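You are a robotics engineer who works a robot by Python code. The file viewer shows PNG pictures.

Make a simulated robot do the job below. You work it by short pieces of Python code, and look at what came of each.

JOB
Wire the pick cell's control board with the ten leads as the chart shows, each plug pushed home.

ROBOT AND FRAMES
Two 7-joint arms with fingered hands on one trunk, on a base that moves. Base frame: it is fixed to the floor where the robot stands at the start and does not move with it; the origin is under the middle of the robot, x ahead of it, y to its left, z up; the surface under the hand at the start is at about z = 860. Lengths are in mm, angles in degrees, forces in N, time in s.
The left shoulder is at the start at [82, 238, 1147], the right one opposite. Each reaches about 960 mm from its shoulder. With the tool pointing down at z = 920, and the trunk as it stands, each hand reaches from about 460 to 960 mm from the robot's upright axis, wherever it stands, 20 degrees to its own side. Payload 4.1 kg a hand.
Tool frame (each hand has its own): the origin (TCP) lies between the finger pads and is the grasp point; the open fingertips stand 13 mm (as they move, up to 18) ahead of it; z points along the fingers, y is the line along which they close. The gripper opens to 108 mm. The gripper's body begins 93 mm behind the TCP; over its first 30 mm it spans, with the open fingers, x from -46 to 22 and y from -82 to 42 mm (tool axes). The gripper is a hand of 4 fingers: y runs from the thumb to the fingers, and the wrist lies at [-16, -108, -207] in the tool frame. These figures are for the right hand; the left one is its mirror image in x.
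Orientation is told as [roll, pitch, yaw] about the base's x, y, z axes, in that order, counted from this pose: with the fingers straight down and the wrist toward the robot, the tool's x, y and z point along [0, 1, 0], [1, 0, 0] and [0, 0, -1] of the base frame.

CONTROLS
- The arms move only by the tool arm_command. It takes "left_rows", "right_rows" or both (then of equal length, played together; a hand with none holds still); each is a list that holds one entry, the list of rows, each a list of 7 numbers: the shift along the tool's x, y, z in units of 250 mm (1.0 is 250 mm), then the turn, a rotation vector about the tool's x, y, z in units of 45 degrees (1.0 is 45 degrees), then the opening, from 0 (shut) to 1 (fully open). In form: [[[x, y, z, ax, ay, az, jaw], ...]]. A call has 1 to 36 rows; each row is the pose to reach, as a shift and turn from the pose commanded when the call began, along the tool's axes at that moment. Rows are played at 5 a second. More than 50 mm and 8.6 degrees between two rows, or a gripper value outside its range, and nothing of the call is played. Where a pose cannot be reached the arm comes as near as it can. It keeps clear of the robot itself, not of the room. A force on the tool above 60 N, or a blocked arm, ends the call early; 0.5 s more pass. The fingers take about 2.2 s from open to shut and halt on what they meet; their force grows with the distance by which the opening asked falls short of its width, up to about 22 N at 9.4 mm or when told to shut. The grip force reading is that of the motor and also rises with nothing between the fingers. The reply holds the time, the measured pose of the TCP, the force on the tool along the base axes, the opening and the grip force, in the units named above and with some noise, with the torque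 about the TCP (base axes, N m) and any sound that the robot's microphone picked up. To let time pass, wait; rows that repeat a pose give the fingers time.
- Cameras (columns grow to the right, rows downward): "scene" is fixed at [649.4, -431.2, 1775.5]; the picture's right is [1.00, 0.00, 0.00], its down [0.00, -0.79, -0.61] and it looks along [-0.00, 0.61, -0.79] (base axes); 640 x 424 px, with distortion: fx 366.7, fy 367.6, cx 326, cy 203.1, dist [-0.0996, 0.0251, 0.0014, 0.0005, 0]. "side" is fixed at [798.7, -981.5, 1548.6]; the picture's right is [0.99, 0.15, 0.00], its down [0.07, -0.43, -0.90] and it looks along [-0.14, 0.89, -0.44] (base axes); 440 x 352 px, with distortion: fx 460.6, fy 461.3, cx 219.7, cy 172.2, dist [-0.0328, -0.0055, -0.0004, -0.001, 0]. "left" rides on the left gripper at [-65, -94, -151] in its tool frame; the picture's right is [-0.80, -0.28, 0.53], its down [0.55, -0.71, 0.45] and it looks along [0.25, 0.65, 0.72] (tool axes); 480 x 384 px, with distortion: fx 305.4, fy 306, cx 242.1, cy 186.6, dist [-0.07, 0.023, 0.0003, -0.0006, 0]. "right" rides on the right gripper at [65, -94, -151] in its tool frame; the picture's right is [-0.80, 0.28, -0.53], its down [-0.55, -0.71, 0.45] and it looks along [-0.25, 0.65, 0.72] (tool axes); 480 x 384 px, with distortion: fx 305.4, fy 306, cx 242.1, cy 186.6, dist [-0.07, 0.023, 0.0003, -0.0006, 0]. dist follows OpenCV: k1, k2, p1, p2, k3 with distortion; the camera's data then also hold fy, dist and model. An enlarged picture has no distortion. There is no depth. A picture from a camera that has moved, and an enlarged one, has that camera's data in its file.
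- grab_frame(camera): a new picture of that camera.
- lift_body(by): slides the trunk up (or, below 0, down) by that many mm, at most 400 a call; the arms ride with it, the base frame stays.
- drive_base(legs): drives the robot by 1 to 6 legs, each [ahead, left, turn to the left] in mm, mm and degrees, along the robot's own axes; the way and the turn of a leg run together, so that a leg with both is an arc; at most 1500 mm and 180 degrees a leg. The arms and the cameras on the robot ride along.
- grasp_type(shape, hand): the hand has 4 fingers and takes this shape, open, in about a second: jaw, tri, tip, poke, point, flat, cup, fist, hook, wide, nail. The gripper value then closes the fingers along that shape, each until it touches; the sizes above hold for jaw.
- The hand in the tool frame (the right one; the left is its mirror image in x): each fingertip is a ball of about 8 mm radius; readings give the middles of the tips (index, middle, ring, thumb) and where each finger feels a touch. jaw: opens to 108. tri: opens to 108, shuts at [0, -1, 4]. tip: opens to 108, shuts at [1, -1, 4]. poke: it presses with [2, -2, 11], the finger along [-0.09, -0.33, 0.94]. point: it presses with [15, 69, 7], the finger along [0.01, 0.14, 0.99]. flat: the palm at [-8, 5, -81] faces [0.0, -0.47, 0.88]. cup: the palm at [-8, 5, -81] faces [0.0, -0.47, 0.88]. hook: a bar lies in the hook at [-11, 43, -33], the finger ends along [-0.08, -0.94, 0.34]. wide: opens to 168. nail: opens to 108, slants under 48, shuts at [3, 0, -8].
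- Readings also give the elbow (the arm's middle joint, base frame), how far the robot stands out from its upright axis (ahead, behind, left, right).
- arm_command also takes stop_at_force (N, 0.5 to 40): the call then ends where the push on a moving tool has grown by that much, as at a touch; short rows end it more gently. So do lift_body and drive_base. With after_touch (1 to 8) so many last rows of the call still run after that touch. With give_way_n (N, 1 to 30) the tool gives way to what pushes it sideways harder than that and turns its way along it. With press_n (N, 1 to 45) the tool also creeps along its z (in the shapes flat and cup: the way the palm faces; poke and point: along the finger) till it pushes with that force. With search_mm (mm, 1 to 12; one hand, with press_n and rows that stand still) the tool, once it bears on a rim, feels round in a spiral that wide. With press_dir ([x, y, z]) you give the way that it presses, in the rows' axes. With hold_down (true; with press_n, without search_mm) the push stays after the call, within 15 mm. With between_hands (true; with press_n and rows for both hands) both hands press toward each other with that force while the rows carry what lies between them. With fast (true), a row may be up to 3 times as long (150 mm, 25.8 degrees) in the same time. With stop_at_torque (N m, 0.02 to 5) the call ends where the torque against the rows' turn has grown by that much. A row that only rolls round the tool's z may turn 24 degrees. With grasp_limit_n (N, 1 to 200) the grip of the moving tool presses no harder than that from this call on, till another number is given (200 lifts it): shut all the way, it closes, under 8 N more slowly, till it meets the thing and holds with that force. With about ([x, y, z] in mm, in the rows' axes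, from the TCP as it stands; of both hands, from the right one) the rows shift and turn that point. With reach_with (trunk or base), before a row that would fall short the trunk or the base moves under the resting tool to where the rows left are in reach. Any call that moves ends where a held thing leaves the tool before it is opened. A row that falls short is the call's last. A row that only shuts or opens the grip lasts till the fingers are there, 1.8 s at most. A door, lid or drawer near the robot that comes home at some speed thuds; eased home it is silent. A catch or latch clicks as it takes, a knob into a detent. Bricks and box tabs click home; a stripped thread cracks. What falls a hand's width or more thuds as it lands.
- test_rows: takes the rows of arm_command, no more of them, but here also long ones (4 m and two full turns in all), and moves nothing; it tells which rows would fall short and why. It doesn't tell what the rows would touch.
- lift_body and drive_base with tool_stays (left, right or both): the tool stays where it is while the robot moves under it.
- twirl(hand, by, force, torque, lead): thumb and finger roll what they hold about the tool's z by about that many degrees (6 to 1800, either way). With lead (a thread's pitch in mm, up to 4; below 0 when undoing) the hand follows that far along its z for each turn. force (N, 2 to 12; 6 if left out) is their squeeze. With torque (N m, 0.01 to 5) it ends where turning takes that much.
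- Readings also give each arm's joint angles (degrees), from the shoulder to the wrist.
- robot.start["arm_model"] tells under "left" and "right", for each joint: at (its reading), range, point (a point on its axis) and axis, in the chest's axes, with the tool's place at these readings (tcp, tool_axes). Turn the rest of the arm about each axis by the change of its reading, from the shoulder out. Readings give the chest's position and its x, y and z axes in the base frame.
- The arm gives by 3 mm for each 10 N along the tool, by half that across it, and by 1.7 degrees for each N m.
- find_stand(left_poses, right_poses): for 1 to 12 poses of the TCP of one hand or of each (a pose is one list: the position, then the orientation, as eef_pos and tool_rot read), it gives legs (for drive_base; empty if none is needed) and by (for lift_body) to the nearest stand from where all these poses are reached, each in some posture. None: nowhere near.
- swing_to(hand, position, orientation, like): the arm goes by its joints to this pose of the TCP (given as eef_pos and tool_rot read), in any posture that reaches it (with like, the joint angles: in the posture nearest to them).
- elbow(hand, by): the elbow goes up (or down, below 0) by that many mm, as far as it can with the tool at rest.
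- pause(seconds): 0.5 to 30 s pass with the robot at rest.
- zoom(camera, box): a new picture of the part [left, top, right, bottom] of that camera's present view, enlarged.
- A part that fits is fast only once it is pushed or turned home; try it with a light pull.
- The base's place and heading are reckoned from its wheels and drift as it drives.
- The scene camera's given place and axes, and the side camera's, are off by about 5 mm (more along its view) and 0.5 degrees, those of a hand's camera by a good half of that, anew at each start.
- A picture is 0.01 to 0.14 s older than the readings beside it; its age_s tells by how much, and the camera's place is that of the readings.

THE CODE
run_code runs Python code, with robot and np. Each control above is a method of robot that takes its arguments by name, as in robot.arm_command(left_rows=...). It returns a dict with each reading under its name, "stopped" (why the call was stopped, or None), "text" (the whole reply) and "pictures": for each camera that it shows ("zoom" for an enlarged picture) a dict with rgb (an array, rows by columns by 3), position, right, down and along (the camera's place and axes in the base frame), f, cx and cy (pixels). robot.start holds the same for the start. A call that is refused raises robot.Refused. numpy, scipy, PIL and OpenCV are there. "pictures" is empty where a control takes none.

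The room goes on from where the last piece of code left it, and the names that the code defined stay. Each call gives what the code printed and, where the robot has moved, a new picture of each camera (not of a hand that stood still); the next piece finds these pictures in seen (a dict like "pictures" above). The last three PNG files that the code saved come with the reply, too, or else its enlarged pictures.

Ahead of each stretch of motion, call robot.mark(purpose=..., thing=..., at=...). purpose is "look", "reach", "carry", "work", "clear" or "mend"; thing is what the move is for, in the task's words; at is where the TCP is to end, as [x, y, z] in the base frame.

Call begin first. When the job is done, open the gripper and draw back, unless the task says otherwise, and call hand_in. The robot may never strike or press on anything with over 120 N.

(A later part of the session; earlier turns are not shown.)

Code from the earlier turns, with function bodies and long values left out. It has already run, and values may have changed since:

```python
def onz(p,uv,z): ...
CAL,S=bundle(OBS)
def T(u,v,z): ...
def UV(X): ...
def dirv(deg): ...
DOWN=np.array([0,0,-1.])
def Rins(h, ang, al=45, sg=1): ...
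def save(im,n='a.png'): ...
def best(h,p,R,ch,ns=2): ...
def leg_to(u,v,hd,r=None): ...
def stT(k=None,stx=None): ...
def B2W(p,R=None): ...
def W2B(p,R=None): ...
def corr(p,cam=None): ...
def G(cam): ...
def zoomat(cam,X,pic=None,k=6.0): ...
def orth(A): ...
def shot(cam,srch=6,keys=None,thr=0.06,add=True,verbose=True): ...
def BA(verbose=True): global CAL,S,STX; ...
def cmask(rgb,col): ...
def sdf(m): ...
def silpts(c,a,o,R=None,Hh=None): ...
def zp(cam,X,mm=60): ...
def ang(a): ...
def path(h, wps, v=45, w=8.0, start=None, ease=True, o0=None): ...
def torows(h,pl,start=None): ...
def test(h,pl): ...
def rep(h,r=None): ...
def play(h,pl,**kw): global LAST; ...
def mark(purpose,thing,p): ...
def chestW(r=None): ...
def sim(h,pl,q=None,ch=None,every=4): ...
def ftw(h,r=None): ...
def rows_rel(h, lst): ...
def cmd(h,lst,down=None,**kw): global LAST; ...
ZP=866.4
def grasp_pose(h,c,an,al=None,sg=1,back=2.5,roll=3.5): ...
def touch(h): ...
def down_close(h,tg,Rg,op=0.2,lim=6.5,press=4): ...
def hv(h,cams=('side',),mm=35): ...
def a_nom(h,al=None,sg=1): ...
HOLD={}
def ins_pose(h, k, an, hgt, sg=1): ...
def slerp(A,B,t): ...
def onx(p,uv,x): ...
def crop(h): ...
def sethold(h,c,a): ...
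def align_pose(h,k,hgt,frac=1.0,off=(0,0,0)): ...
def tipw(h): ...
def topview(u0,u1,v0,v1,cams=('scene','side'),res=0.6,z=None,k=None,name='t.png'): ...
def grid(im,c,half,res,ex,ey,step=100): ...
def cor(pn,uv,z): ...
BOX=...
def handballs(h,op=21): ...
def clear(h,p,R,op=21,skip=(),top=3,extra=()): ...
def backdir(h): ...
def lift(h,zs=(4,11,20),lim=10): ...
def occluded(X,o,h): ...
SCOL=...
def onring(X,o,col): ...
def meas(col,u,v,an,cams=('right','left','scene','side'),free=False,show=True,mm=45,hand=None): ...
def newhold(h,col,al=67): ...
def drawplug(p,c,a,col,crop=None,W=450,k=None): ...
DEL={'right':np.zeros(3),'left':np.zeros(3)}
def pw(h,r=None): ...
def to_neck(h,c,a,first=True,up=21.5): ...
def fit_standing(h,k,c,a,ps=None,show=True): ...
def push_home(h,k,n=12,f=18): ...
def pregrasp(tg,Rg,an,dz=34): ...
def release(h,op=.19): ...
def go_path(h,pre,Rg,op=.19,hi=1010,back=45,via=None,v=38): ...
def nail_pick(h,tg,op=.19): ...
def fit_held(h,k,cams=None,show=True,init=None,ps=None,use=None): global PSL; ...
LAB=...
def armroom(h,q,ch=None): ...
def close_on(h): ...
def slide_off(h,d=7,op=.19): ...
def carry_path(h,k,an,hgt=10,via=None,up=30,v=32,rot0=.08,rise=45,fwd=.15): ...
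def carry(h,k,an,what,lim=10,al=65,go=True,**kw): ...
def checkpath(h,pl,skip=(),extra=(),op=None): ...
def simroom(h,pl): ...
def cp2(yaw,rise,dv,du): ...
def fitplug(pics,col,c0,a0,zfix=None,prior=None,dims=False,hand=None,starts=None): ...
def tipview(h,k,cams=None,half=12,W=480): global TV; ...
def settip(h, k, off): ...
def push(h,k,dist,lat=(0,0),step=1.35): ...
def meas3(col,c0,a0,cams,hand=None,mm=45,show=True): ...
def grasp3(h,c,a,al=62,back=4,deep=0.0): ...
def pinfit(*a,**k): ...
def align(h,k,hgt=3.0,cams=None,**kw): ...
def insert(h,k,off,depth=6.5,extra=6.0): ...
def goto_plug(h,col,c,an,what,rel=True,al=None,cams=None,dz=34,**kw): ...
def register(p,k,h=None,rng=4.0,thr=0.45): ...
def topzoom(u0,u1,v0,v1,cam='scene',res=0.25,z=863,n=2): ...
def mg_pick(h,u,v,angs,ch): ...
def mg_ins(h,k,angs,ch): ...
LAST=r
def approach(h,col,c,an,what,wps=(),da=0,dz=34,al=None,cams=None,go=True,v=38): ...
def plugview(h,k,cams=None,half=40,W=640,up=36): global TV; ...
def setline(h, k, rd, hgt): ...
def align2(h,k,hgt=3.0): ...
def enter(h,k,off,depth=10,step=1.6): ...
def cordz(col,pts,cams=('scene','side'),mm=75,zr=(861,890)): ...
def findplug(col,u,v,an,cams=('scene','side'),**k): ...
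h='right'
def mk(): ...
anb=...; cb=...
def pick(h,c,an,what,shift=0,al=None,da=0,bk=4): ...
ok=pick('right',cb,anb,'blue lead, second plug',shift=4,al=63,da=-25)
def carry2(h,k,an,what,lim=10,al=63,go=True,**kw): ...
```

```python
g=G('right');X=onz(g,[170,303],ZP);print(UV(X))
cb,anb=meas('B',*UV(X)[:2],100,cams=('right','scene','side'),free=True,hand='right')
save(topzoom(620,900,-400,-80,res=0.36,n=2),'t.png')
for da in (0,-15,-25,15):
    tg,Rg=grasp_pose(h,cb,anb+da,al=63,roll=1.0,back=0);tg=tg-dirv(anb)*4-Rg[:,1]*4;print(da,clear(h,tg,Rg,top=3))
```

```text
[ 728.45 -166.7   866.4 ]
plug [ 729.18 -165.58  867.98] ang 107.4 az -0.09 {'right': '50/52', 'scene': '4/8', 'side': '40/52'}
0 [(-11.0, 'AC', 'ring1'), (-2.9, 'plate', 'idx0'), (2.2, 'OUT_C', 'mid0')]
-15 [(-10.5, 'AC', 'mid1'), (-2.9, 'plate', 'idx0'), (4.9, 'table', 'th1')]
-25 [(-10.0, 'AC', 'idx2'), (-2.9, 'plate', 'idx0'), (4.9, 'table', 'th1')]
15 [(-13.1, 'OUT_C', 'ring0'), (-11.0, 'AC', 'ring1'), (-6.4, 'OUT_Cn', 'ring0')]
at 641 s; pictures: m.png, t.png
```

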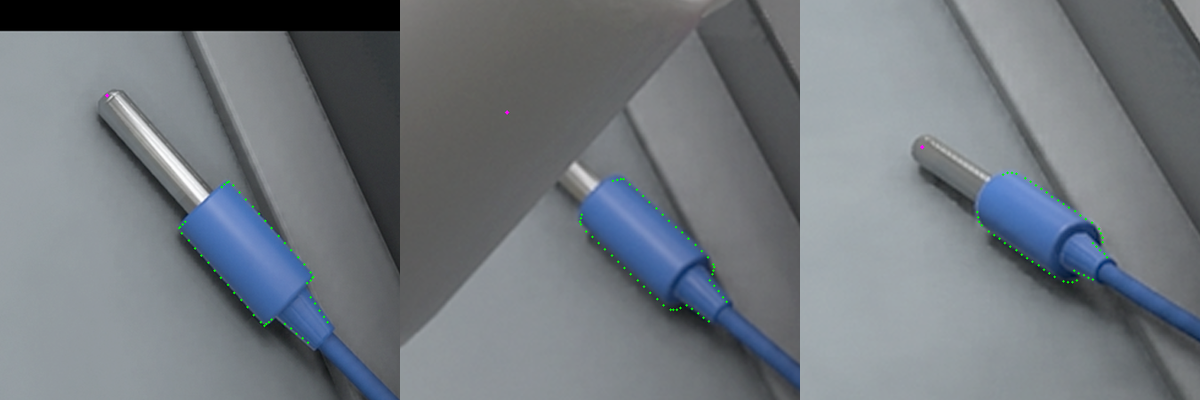

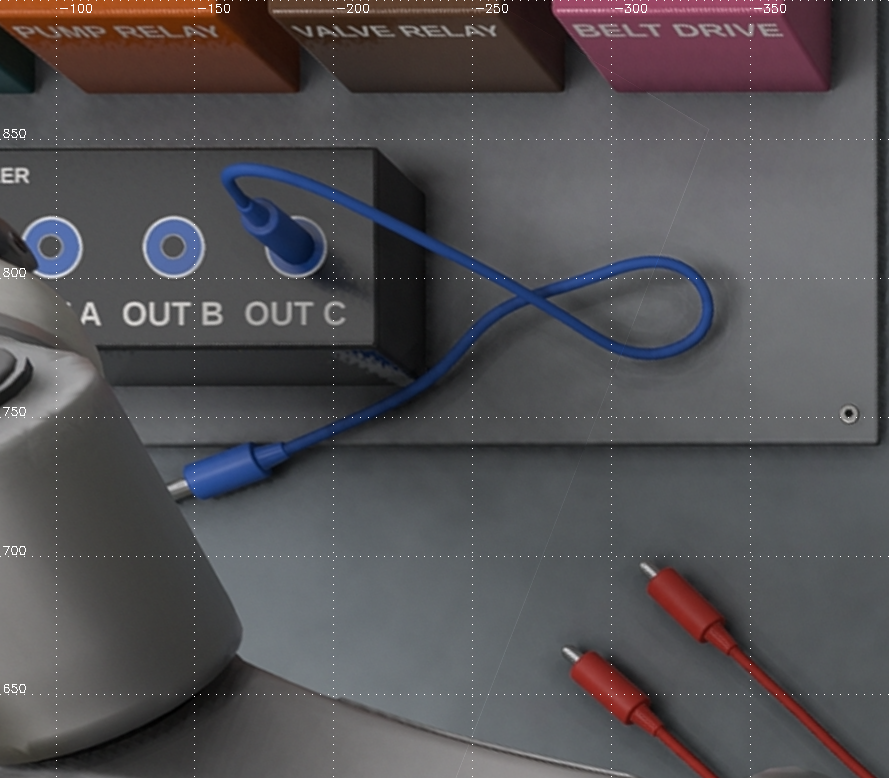

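```python
print(BOX['plate'],BOX['AC'])
h='right';PBc=np.array([2.7,0,-7.7])
for an_,al_ in[(12,38),(5,38),(12,45),(0,45)]:
    R=Rins(h,an_,al_);tg=T(747,-163,BOX['plate'][4]+10)-R@PBc
    print(an_,al_,UV(tg),clear(h,tg,R,op=0,top=4),round(best(h,tg,R,chestW())[0]),round(best(h,tg+T(-70,-20,-4),R,chestW())[0]))
```

```text
(737, 962, -398, 368, 864.3) (759.5, 828.5, -235, 71, 906.2)
12 38 [ 753.72 -161.57  869.89] [(-5.3, 'AC', 'th1'), (2.1, 'plate', 'th0'), (12.5, 'table', 'th1'), (30.2, 'OUT_C', 'th1')] 46 37
5 38 [ 753.84 -162.4   869.89] [(-1.3, 'AC', 'th1'), (2.1, 'plate', 'th0'), (12.5, 'table', 'th1'), (33.5, 'OUT_C', 'th1')] 48 36
12 45 [ 754.19 -161.47  870.76] [(-4.1, 'AC', 'th1'), (2.6, 'plate', 'th0'), (12.3, 'table', 'idx1'), (31.2, 'OUT_C', 'th1')] 51 39
0 45 [ 754.35 -163.    870.76] [(0.5, 'AC', 'th0'), (2.6, 'plate', 'th0'), (12.3, 'table', 'idx1'), (37.2, 'OUT_C', 'th1')] 48 36
at 641 s; pictures: none, as the robot has not moved
```

```python
R=Rins(h,-3,45);tg=T(745,-155,874.3)-R@PBc;p0,Rs=pw(h);print(clear(h,tg,R,op=0,top=3))
pl=path(h,[(tg+T(-12,0,62),slerp(Rs,R,.9),0.),(tg+T(-3,0,22),R,0.),(tg+T(-1,0,3),R,0.)],v=20,w=8,o0=0)
ok=checkpath(h,pl,op=0);ar=simroom(h,pl)
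if ok and ar>15:
    mark('mend','blue plug that fell beside the box',tg);r=play(h,pl,grasp_limit_n=5);touch(h);print('err',UV(tg-pw(h)[0]));hv(h,cams=('side','scene'),mm=45)
```

```text
[(2.6, 'plate', 'th0'), (2.9, 'AC', 'th0'), (12.3, 'table', 'idx1')]
rows 12 least room [((3.9, 'AC', 'th0'), 11), ((4.4, 'AC', 'th0'), 10)] | every row is in reach
arm room ((103, 'table'), 11, 47, 0) least margin 31 end q [  66   47 -100   94  -12  -19   40]
right t=645.8 uvz=[ 752.   -154.19  872.3 ] F=[ 0.4 -0.3 -0.4] open=0.3 ff=5.5 q=[66, 48, -99, 95, -10, -19, 37] stop=None | right joints allow a turn about the tool's z of: [140.0, -270.0]
tips [3.4, 5.6, -6.8] [3.0, -4.7, -9.3] touch None
err [ 0.34 -1.19 -1.54]
at 647 s; pictures: scene, right, side, h.png
```

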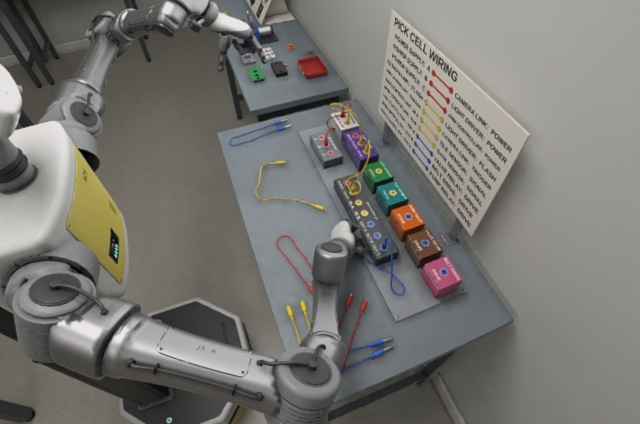

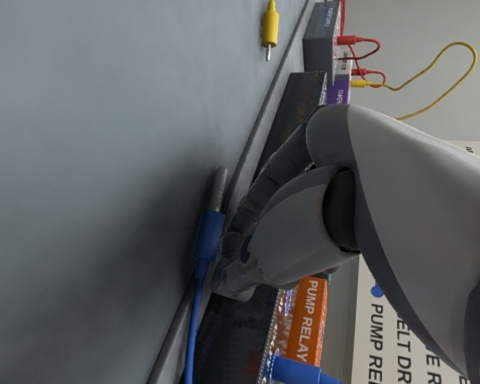

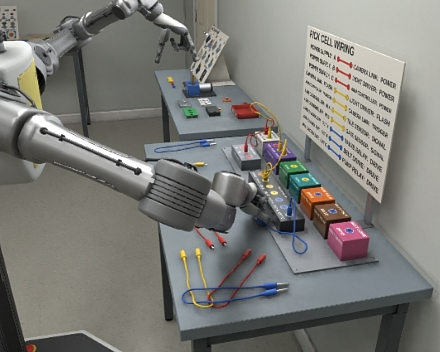

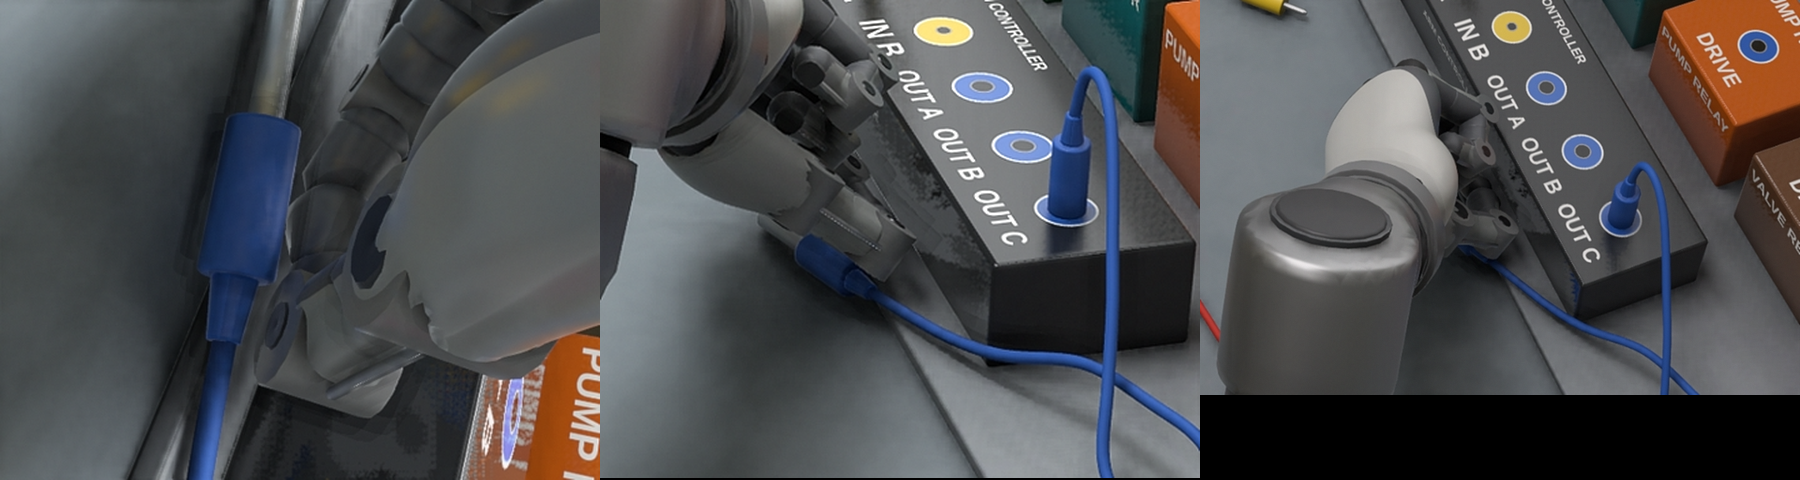

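```python
p0,Rs=pw(h);mark('mend','blue plug that fell beside the box',p0+T(-66,-18,-6.5))
pl=path(h,[(p0+T(-4,-2,-2.5),Rs,0.),(p0+T(-22,-8,-4.5),Rs,0.),(p0+T(-36,-11,-6.5),Rs,0.),(p0+T(-66,-18,-6.5),Rs,0.)],v=8,w=8,o0=0)
if checkpath(h,pl,op=0):
    r=play(h,pl);touch(h);hv(h,cams=('side','scene'),mm=60)
```

```text
rows 11 least room [((0.8, 'plate', 'th0'), 1), ((1.8, 'plate', 'th0'), 2)] | every row is in reach
at 648 s; pictures: scene, side
```

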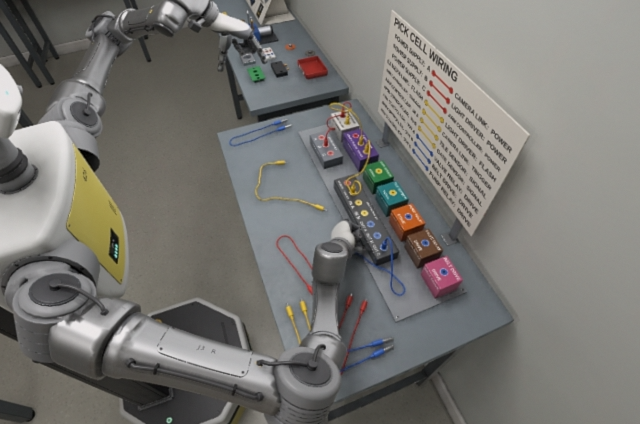

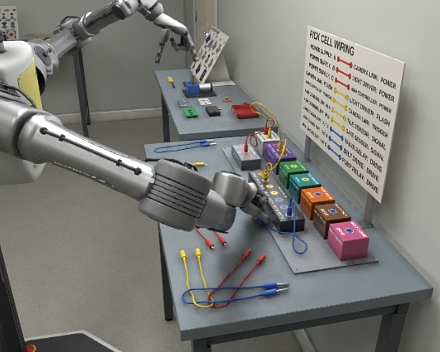

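```python
pl=path(h,[(p0+T(-4,-2,-1.8),Rs,0.),(p0+T(-22,-8,-4.),Rs,0.),(p0+T(-36,-11,-6.3),Rs,0.),(p0+T(-66,-18,-6.3),Rs,0.)],v=8,w=8,o0=0)
if checkpath(h,pl,op=0):
    r=play(h,pl);touch(h);hv(h,cams=('side','scene'),mm=60)
```

```text
rows 11 least room [((1.4, 'plate', 'th0'), 1), ((2.4, 'plate', 'th0'), 2)] | every row is in reach
right t=653.0 uvz=[ 686.24 -171.86  867.9 ] F=[1.5 0.6 4.3] open=0.3 ff=5.5 q=[61, 54, -99, 107, -15, -26, 38] stop=None | right joints allow a turn about the tool's z of: [160.0, -60.0]
tips [4.5, 6.8, -7.0] [3.0, -4.7, -9.3] touch None
at 655 s; pictures: scene, right, side, h.png
```

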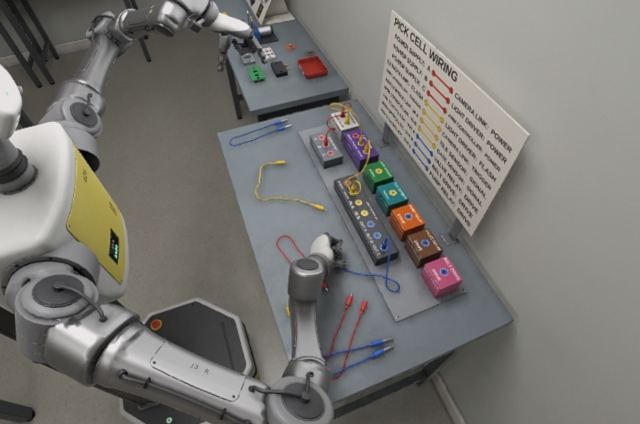

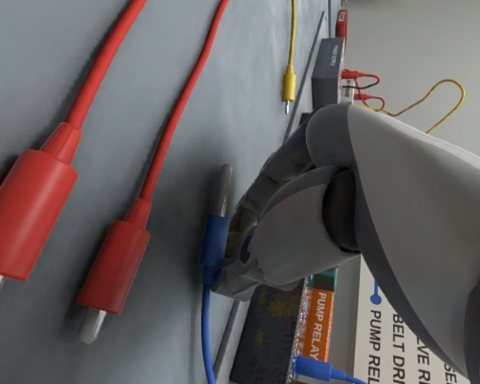

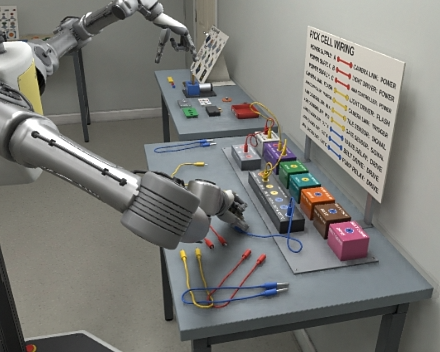

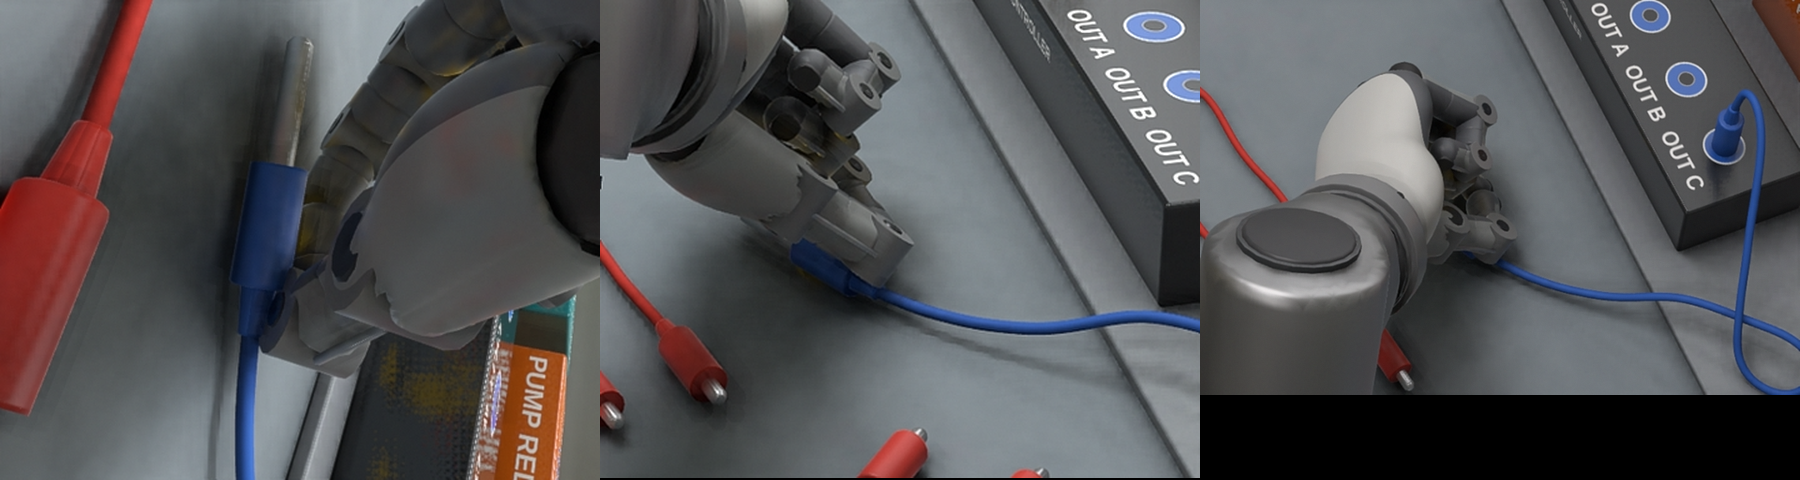

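```python
cb,anb=T(668,-180,ZP),105
tg,Rg=grasp_pose(h,cb,anb,roll=1.0,back=4);pre=pregrasp(tg,Rg,anb,34);p0,Rs=pw(h)
pl=path(h,[(p0+T(7,0,14),Rs,0.),(p0+T(4,-8,50),slerp(Rs,Rg,.3),.1),(pre+[0,0,22],slerp(Rs,Rg,.85),.19),(pre,Rg,.19)],v=25,w=8,o0=0)
ok=checkpath(h,pl);ar=simroom(h,pl)
if ok and ar>15:
    mark('mend','blue lead, second plug',pre);r=play(h,pl,grasp_limit_n=200)
    X=onz(G('right'),[190,255],ZP);print(UV(X))
    cb,anb=meas('B',668,-180,105,cams=(h,'scene','side'),hand=h)
```

```text
rows 15 least room [((19.7, 'table', 'idx1'), 0), ((34.0, 'AC', 'mid1'), 14)] | every row is in reach
arm room ((109, 'table'), 0, 37, 0) least margin 30 end q [ 60  61 -87 111  39 -26  85]
right t=660.4 uvz=[ 675.56 -207.07  896.7 ] F=[-0.7 -0.1  0.3] open=18.7 ff=0.1 q=[59, 61, -86, 111, 38, -26, 85] stop=None | right joints allow a turn about the tool's z of: [130.0, -360.0]
[ 667.03 -179.33  866.4 ]
plug [ 679.15 -183.19  866.35] ang 139.8 az 0.00 {'right': '42/46', 'scene': '0/3', 'side': '40/42'}
at 662 s; pictures: scene, right, side, m.png
```

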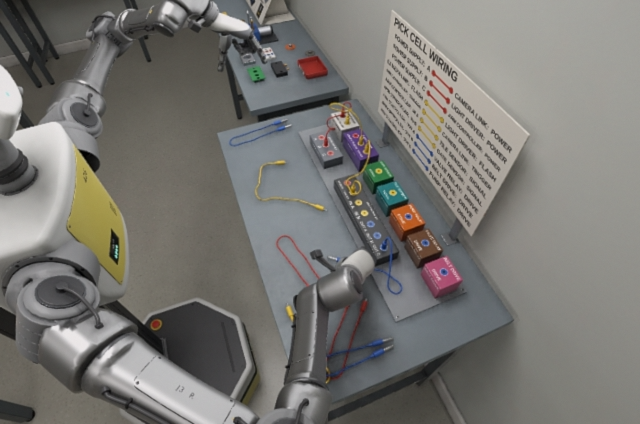

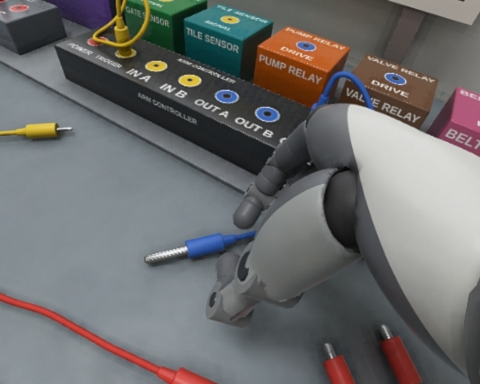

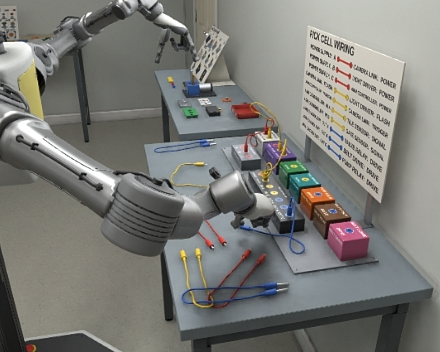

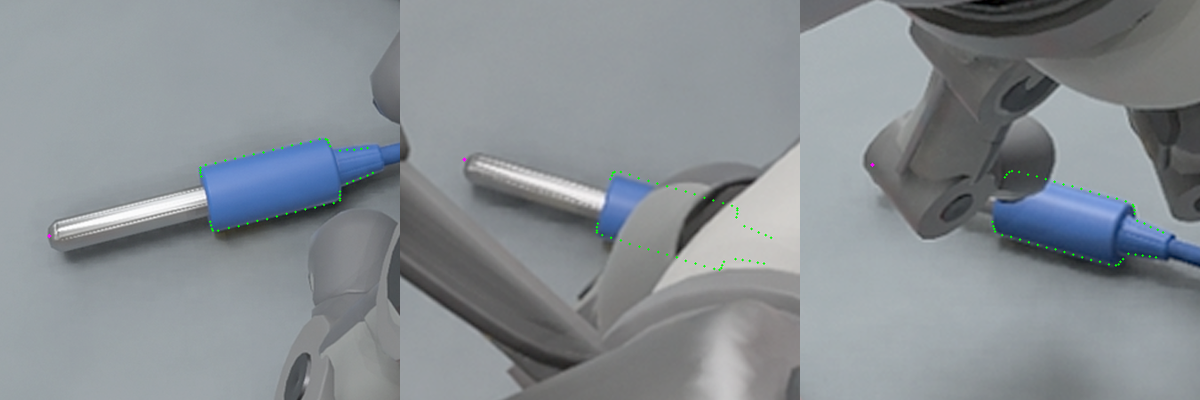

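```python
bestda=None
for da in (0,-4,-8,-12,-16):
    tg,Rg=grasp_pose(h,cb,anb+da,al=63,roll=1.0,back=0);tg=tg-dirv(anb)*2.5-Rg[:,1]*2;cl=clear(h,tg,Rg,top=3);print(da,cl)
    if bestda is None and min(x[0] for x in cl if x[1]=='AC' or x[0]>99 or True)>3: bestda=da
print(bestda)
if bestda is not None:
    ok=pick('right',cb,anb,'blue lead, second plug',shift=2,al=63,da=bestda,bk=2.5);print(ok);hv('right')
```

```text
0 [(3.0, 'AC', 'ring0'), (4.9, 'table', 'th1'), (7.3, 'plate', 'ring1')]
-4 [(4.2, 'AC', 'ring0'), (4.9, 'table', 'th1'), (7.6, 'plate', 'ring1')]
-8 [(4.9, 'table', 'th1'), (5.8, 'AC', 'ring0'), (8.1, 'plate', 'ring1')]
-12 [(4.9, 'table', 'th1'), (7.8, 'AC', 'ring0'), (8.7, 'plate', 'ring1')]
-16 [(4.9, 'table', 'th1'), (9.5, 'plate', 'ring1'), (10.0, 'AC', 'ring0')]
-4
room [(4.2, 'AC', 'ring0'), (4.9, 'table', 'th1'), (7.6, 'plate', 'ring1')]
path room (5.7, 'AC', 'ring0')
right t=664.8 uvz=[ 676.98 -184.05  862.4 ] F=[ 0.2  0.4 -0.7] open=18.7 ff=0.0 q=[93, 42, -140, 93, 57, 22, 70] stop=None | right joints allow a turn about the tool's z of: [180.0, -80.0]
err [ 1.32 -0.58  0.64]
right t=665.9 uvz=[ 677.6  -182.69  860.5 ] F=[ 0.  -0.6  3.1] open=20.1 ff=0.1 q=[93, 42, -140, 93, 57, 22, 70] stop=None | left_mean force: [-0.26, -0.2, 0.15] ; right_mean force: [0.07, -0.57, 2.92] ; right_touch: [[-3.4, 13.3, -0.2], -, -, [-3.6, -11.7, -0.6]] ; right joints allow a turn about the tool's z of: [180.0, -80.0]
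tips [1.7, 16.9, -7.4] [0.5, -17.8, -8.6] touch [[-3.4, 13.3, -0.2], None, None, [-3.6, -11.7, -0.6]]
err [ 0.69 -1.95  2.54]
right t=666.8 uvz=[ 677.93 -182.38  860.4 ] F=[0.7 0.6 4.4] open=9.8 ff=3.5 q=[93, 42, -140, 93, 57, 22, 70] stop=None | right_touch: [[-1.2, 7.6, -2.5], -, -, [-1.0, -5.9, -5.3]] ; right joints allow a turn about the tool's z of: [180.0, -80.0]
tips [1.1, 12.9, -7.8] [1.3, -13.4, -8.9] touch [[-1.2, 7.6, -2.5], None, None, [-1.0, -5.9, -5.3]]
True
at 668 s; pictures: scene, right, side, h.png
```

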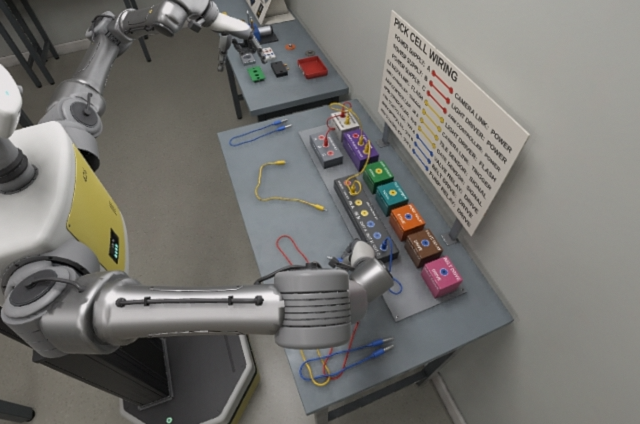

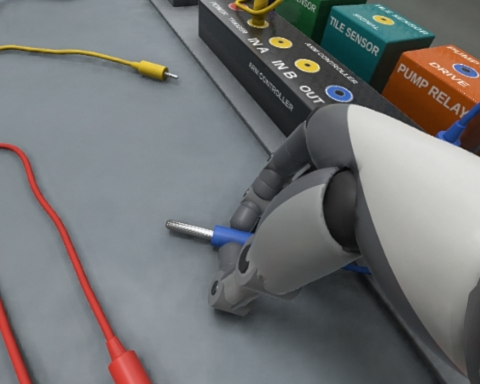

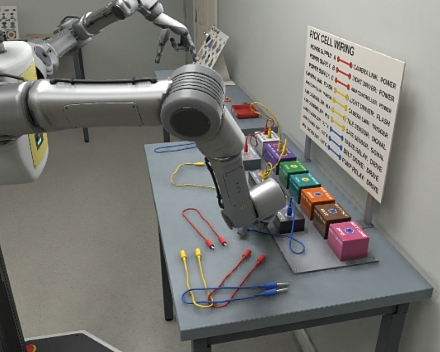

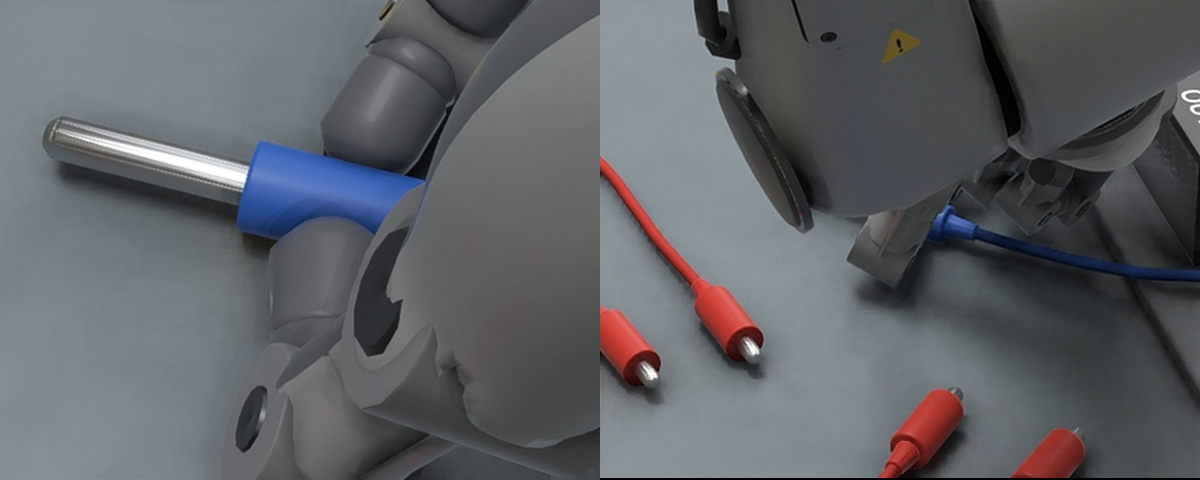

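```python
r=cmd(h,[((0,0,0),0.0)]*3,down=DOWN,press_n=2.5,grasp_limit_n=8);touch(h)
t=r.get(h+'_touch')
if t and all(t[i] is not None and t[i][2]<-4.5 for i in(0,3)):
    mark('carry','blue lead to '+LAB['PUMP'],S['PUMP']+[0,0,56])
    r=cmd(h,[((0,0,5),0.0),((0,0,13),0.0),((0,0,22),0.0)],grasp_limit_n=8);touch(h)
hv(h)
```

```text
right t=670.9 uvz=[ 677.99 -183.37  860.5 ] F=[0.6 0.8 3.2] open=9.2 ff=7.9 q=[93, 42, -140, 93, 57, 22, 70] stop=None | left_mean force: [-0.2, -0.19, 0.02] ; right_mean force: [0.31, 0.02, 2.91] ; right_touch: [[0.9, 6.6, -6.6], -, -, [0.9, -5.8, -7.3]] ; right joints allow a turn about the tool's z of: [180.0, -80.0]
tips [3.3, 12.4, -7.6] [2.1, -11.3, -9.0] touch [[0.9, 6.6, -6.6], None, None, [0.9, -5.8, -7.3]]
right t=672.1 uvz=[ 676.08 -183.6   881.9 ] F=[0.  0.2 0. ] open=9.2 ff=3.6 q=[94, 45, -138, 94, 50, 21, 76] stop=None | right_touch: [[2.3, 7.6, -6.3], -, -, [0.7, -4.8, -7.4]] ; right joints allow a turn about the tool's z of: [190.0, -80.0]
tips [1.8, 13.4, -8.4] [2.1, -11.3, -9.0] touch [[2.3, 7.6, -6.3], None, None, [0.7, -4.8, -7.4]]
at 673 s; pictures: scene, right, side, h.png
```

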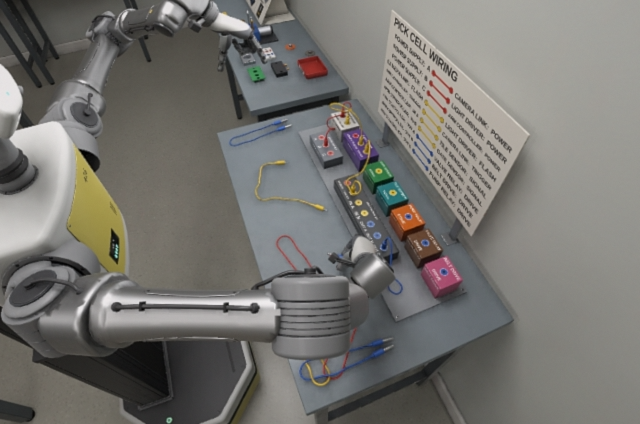

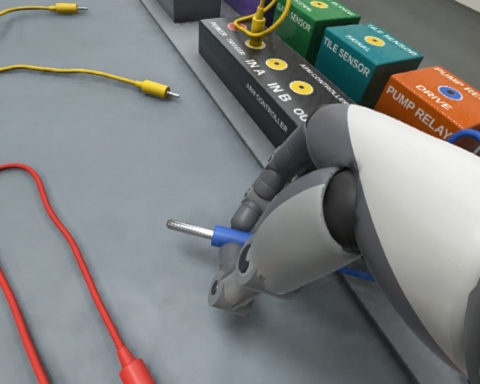

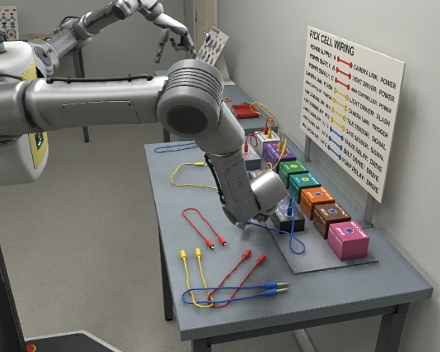

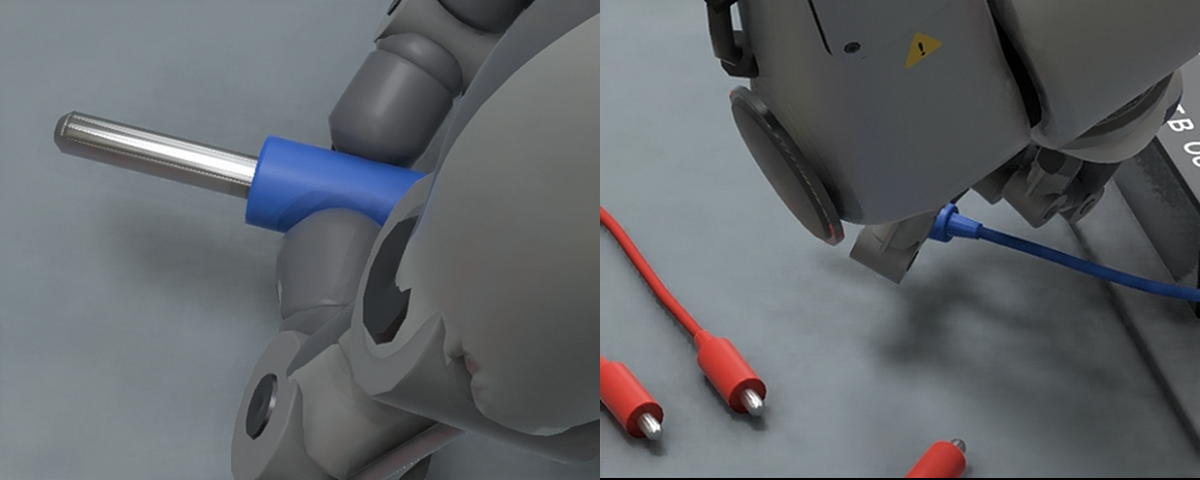

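```python
r=cmd(h,[((0,0,5),0.0),((0,0,11),0.0),((0,0,18),0.0)],grasp_limit_n=10);touch(h)
```

```text
right t=676.3 uvz=[ 677.5  -182.97  900.4 ] F=[-0.2 -0.3 -1.3] open=8.8 ff=4.2 q=[95, 46, -137, 95, 46, 20, 80] stop=None | right_touch: [[2.1, 7.5, -7.2], -, -, [0.8, -6.0, -6.5]] ; right joints allow a turn about the tool's z of: [190.0, -90.0]
tips [3.2, 11.9, -8.4] [0.3, -12.4, -9.1] touch [[2.1, 7.5, -7.2], None, None, [0.8, -6.0, -6.5]]
at 676 s; pictures: scene, right, side
```

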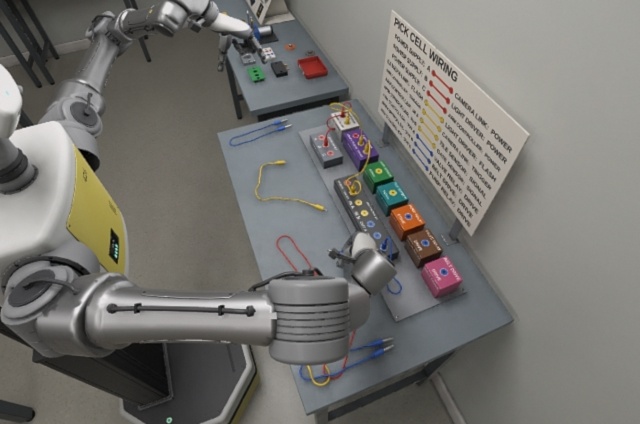

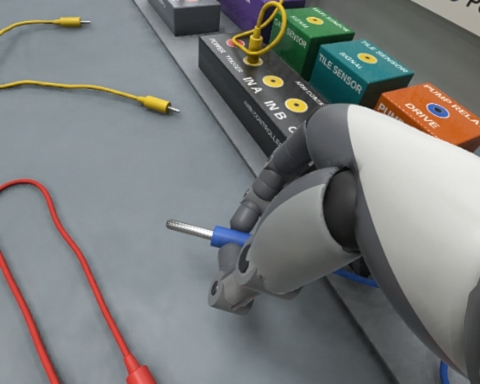

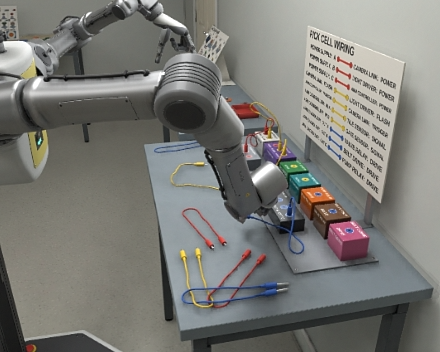

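```python
r=cmd(h,[((0,0,4),0.0),((0,0,8),0.0),((0,0,12),0.0),((0,0,15),0.0)],grasp_limit_n=16);touch(h)
```

```text
right t=679.7 uvz=[ 678.37 -183.2   914.4 ] F=[ 0.2  0.  -0.8] open=8.1 ff=7.1 q=[97, 47, -138, 96, 46, 21, 82] stop=None | right_touch: [[2.7, 7.2, -7.0], -, -, [2.1, -5.2, -8.2]] ; right joints allow a turn about the tool's z of: [190.0, -90.0]
tips [2.3, 11.4, -7.3] [1.3, -10.4, -8.2] touch [[2.7, 7.2, -7.0], None, None, [2.1, -5.2, -8.2]]
at 680 s; pictures: scene, right, side
```

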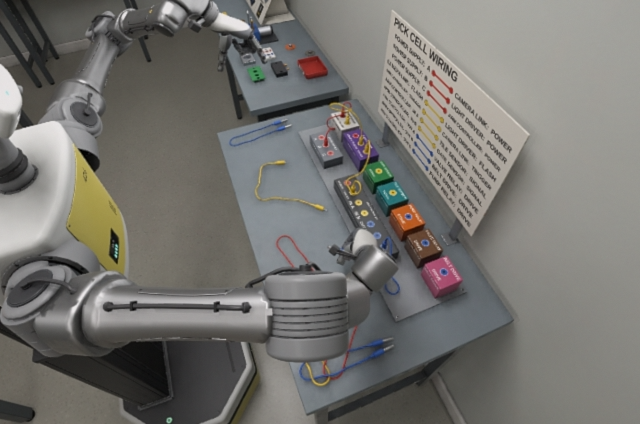

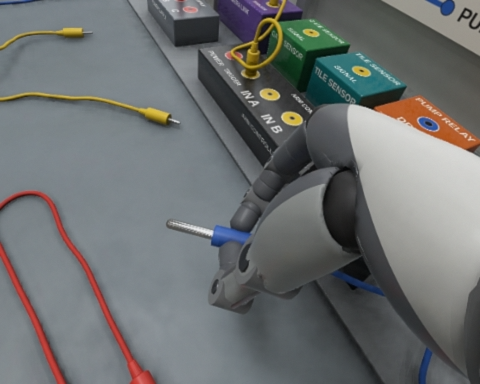

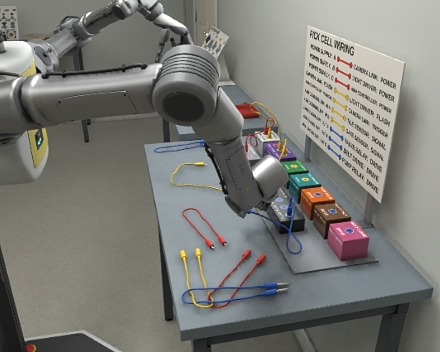

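```python
def after_carry(h,k):
    touch(h)
    if not LAST.get(h+'_touch'): return False
    p=zp(h,S[k]+[0,0,15],40)
    if p is not None:
        q,d,f=register(p,k,None);print('reg',None if d is None else UV(d),f)
        if d is not None: DEL[h]=d
    print('tip expected',UV(tipw(h)-S[k]));plugview(h,k,up=34 if SCOL[k]=='B' else 26,half=40 if SCOL[k]=='B' else 32);return True
k='PUMP';newhold(h,'B',63);HOLD[h]['c']=np.array([2.3,0,-7.3])+HOLD[h]['a']*1.0
ph,Ri=ins_pose(h,k,-12,10);p0,Rs=pw(h)
pl=path(h,[(T(695,-182,965),slerp(Rs,Ri,.15)),(T(770,-160,1025),slerp(Rs,Ri,.55)),(ph+T(-14,0,20),slerp(Rs,Ri,.95)),(ph,Ri)],v=24,w=6.5,o0=0)
ok=checkpath(h,pl,op=11);ar=simroom(h,pl)
if ok and ar>15:
    mark('carry','blue lead to '+LAB[k],ph);r=play(h,pl,grasp_limit_n=22);after_carry(h,k)
```

```text
rows 17 least room [((37.8, 'AC', 'ring1'), 0), ((45.9, 'PUMP', 'th0'), 16)] | every row is in reach
arm room ((111, 'AC'), 16, 56, 0) least margin 9 end q [ 70  39 -91  71 -29 -18  53]
right t=686.5 uvz=[ 907.49 -153.3   979.5 ] F=[-1.2 -0.6 -0.4] open=4.9 ff=10.5 q=[71, 40, -93, 73, -28, -19, 54] stop=None | right_touch: [[1.2, 5.7, -4.4], -, -, [-2.3, -5.2, -1.7]] ; right joints allow a turn about the tool's z of: [180.0, -280.0]
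tips [2.7, 10.1, -8.3] [1.8, -11.7, -8.4] touch [[1.2, 5.7, -4.4], None, None, [-2.3, -5.2, -1.7]]
reg [-0.24  0.15 -0.53] 0.019851645901582404
tip expected [ 0.31 -0.23 10.4 ]
right right= [ 0.34 -0.94  0.  ] px/mm 8.0
side right= [ 0.9  -0.44  0.  ] px/mm 8.0
at 689 s; pictures: scene, right, side, m.png
```

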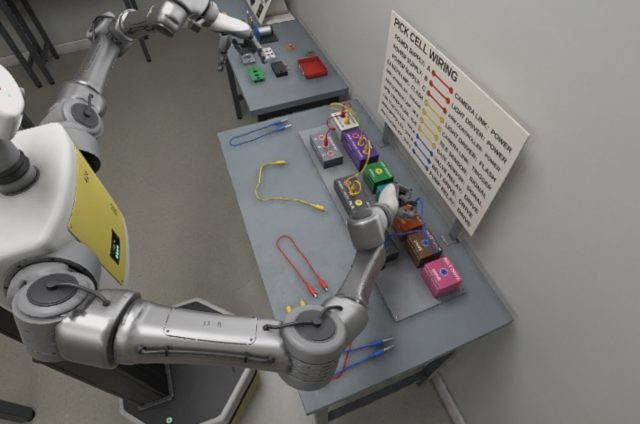

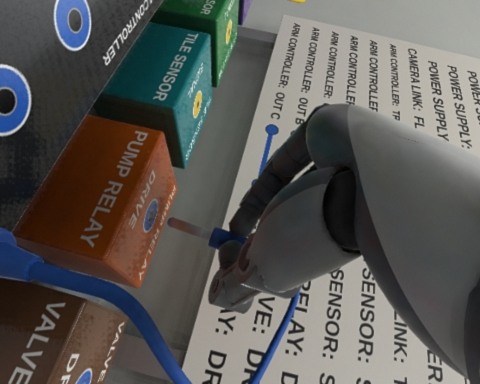

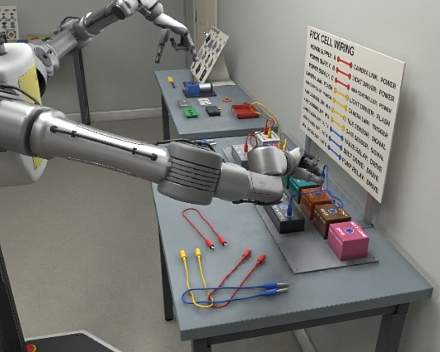

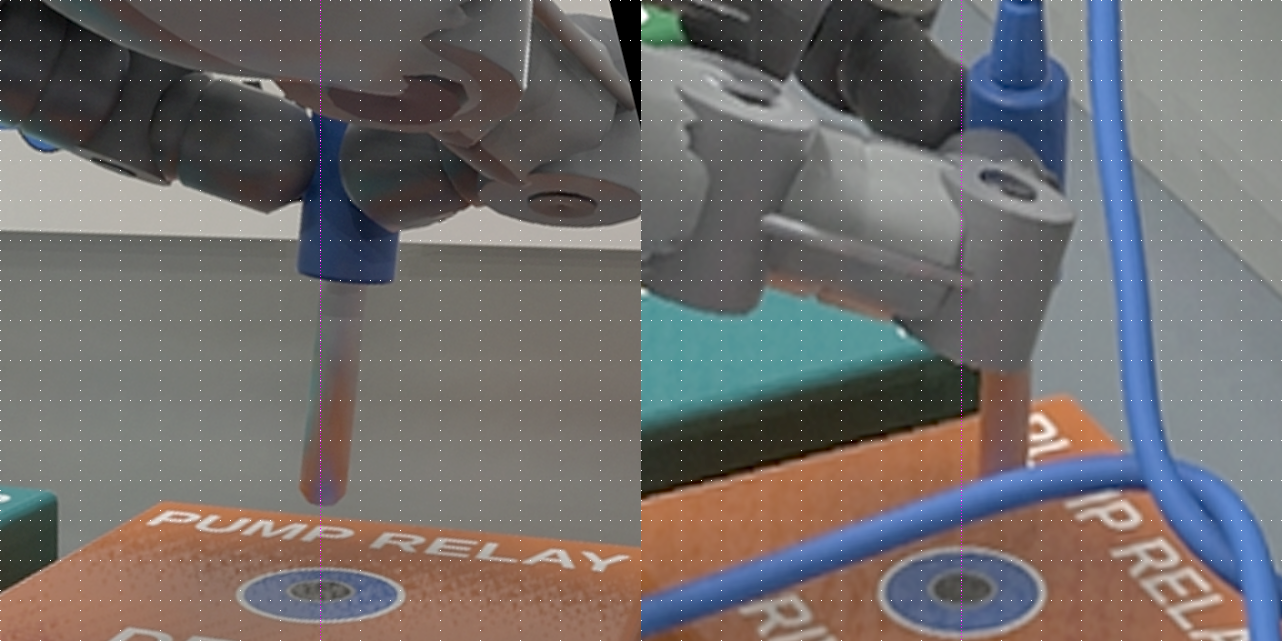

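```python
setline('right','PUMP',{'right':(0.3,-5.8),'side':(4.9,-2.4)},10.7)
align2('right','PUMP',2.8)
```

```text
tip [ 6.42  1.97 10.7 ] tilt [0.42 6.29] held [ 0.33 -1.33 -1.61] [0.9  0.03 0.44]
right t=691.6 uvz=[ 901.34 -151.53  970.97] F=[ 0.5 -0.2 -1.2] open=6.2 ff=9.7 q=[77, 40, -102, 75, -21, -23, 50] stop=None | right_touch: [[1.0, 6.6, -4.1], -, -, [-2.2, -5.1, -2.0]] ; right joints allow a turn about the tool's z of: [180.0, -40.0]
tips [3.3, 10.8, -7.4] [2.0, -11.4, -8.9] touch [[1.0, 6.6, -4.1], None, None, [-2.2, -5.1, -2.0]]
reg [-0.31 -0.47 -1.35] 0.024837923778533534
tip expected [ 0.3  -1.9   1.74]
right right= [ 0.31 -0.95  0.  ] px/mm 8.0
side right= [ 0.9  -0.44  0.  ] px/mm 8.0
at 693 s; pictures: scene, right, side, m.png
```

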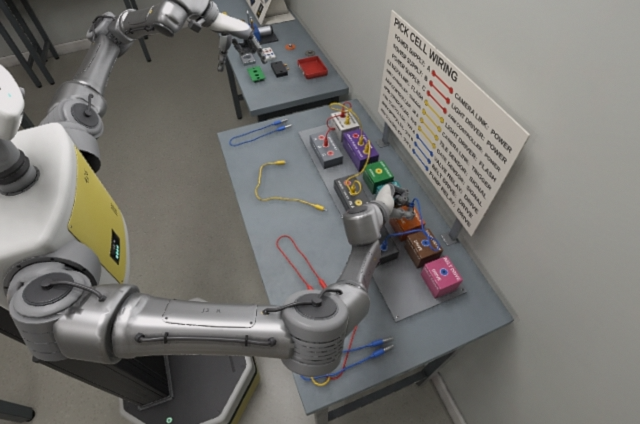

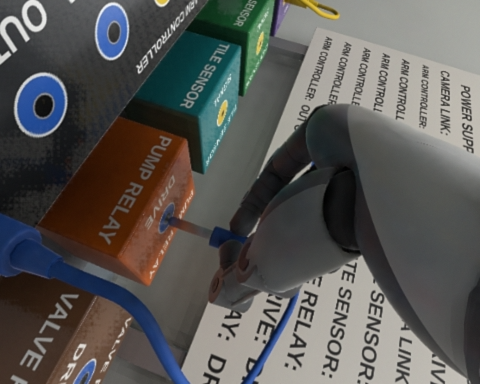

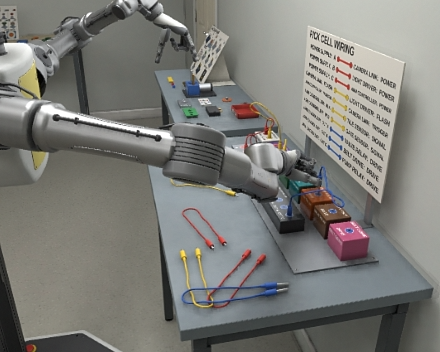

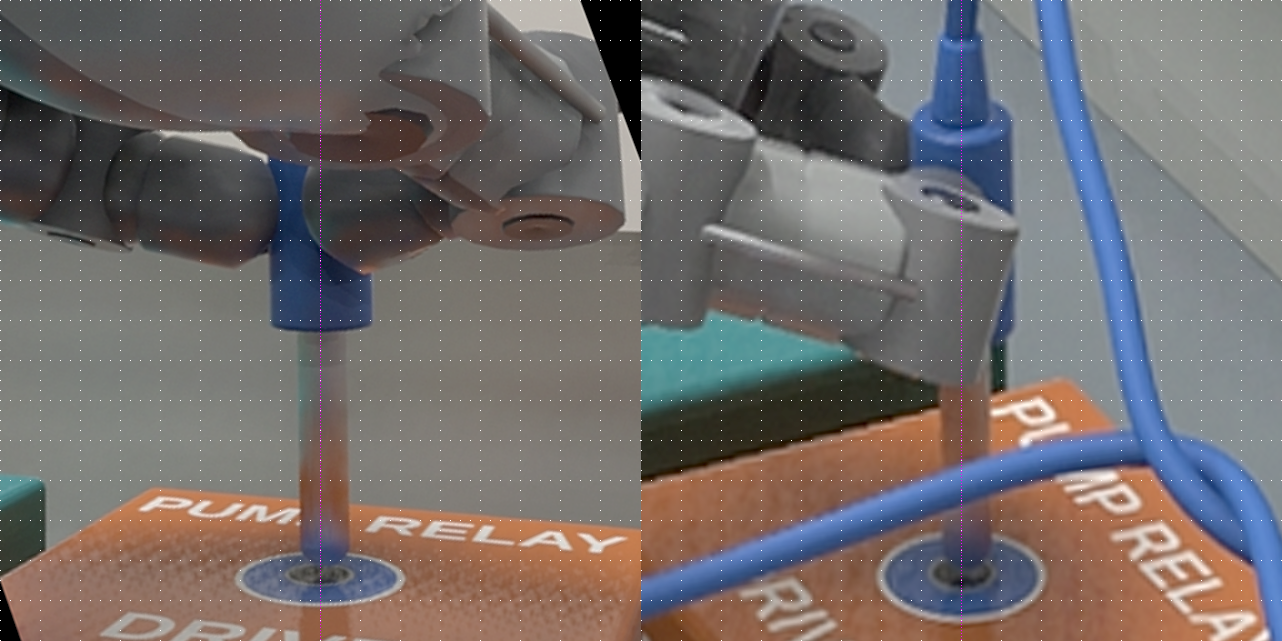

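```python
r=enter('right','PUMP',(0.55,-0.45,1.5),depth=16,step=1.8)
```

```text
right t=696.4 uvz=[ 900.12 -149.31  955.51] F=[ 0.6 -0.8  5.3] open=6.1 ff=22.1 q=[75, 38, -101, 73, -23, -23, 50] stop=None | right_touch: [[0.0, 6.5, -2.8], -, -, [-3.3, -4.6, -2.5]] ; right joints allow a turn about the tool's z of: [170.0, -40.0]
tips [3.3, 10.8, -7.4] [2.0, -11.4, -8.9] touch [[0.0, 6.5, -2.8], None, None, [-3.3, -4.6, -2.5]]
tip expected [ -0.85   0.94 -12.9 ]
right right= [ 0.29 -0.96  0.  ] px/mm 8.0
side right= [ 0.9  -0.44  0.  ] px/mm 8.0
at 698 s; pictures: scene, right, side, m.png
```

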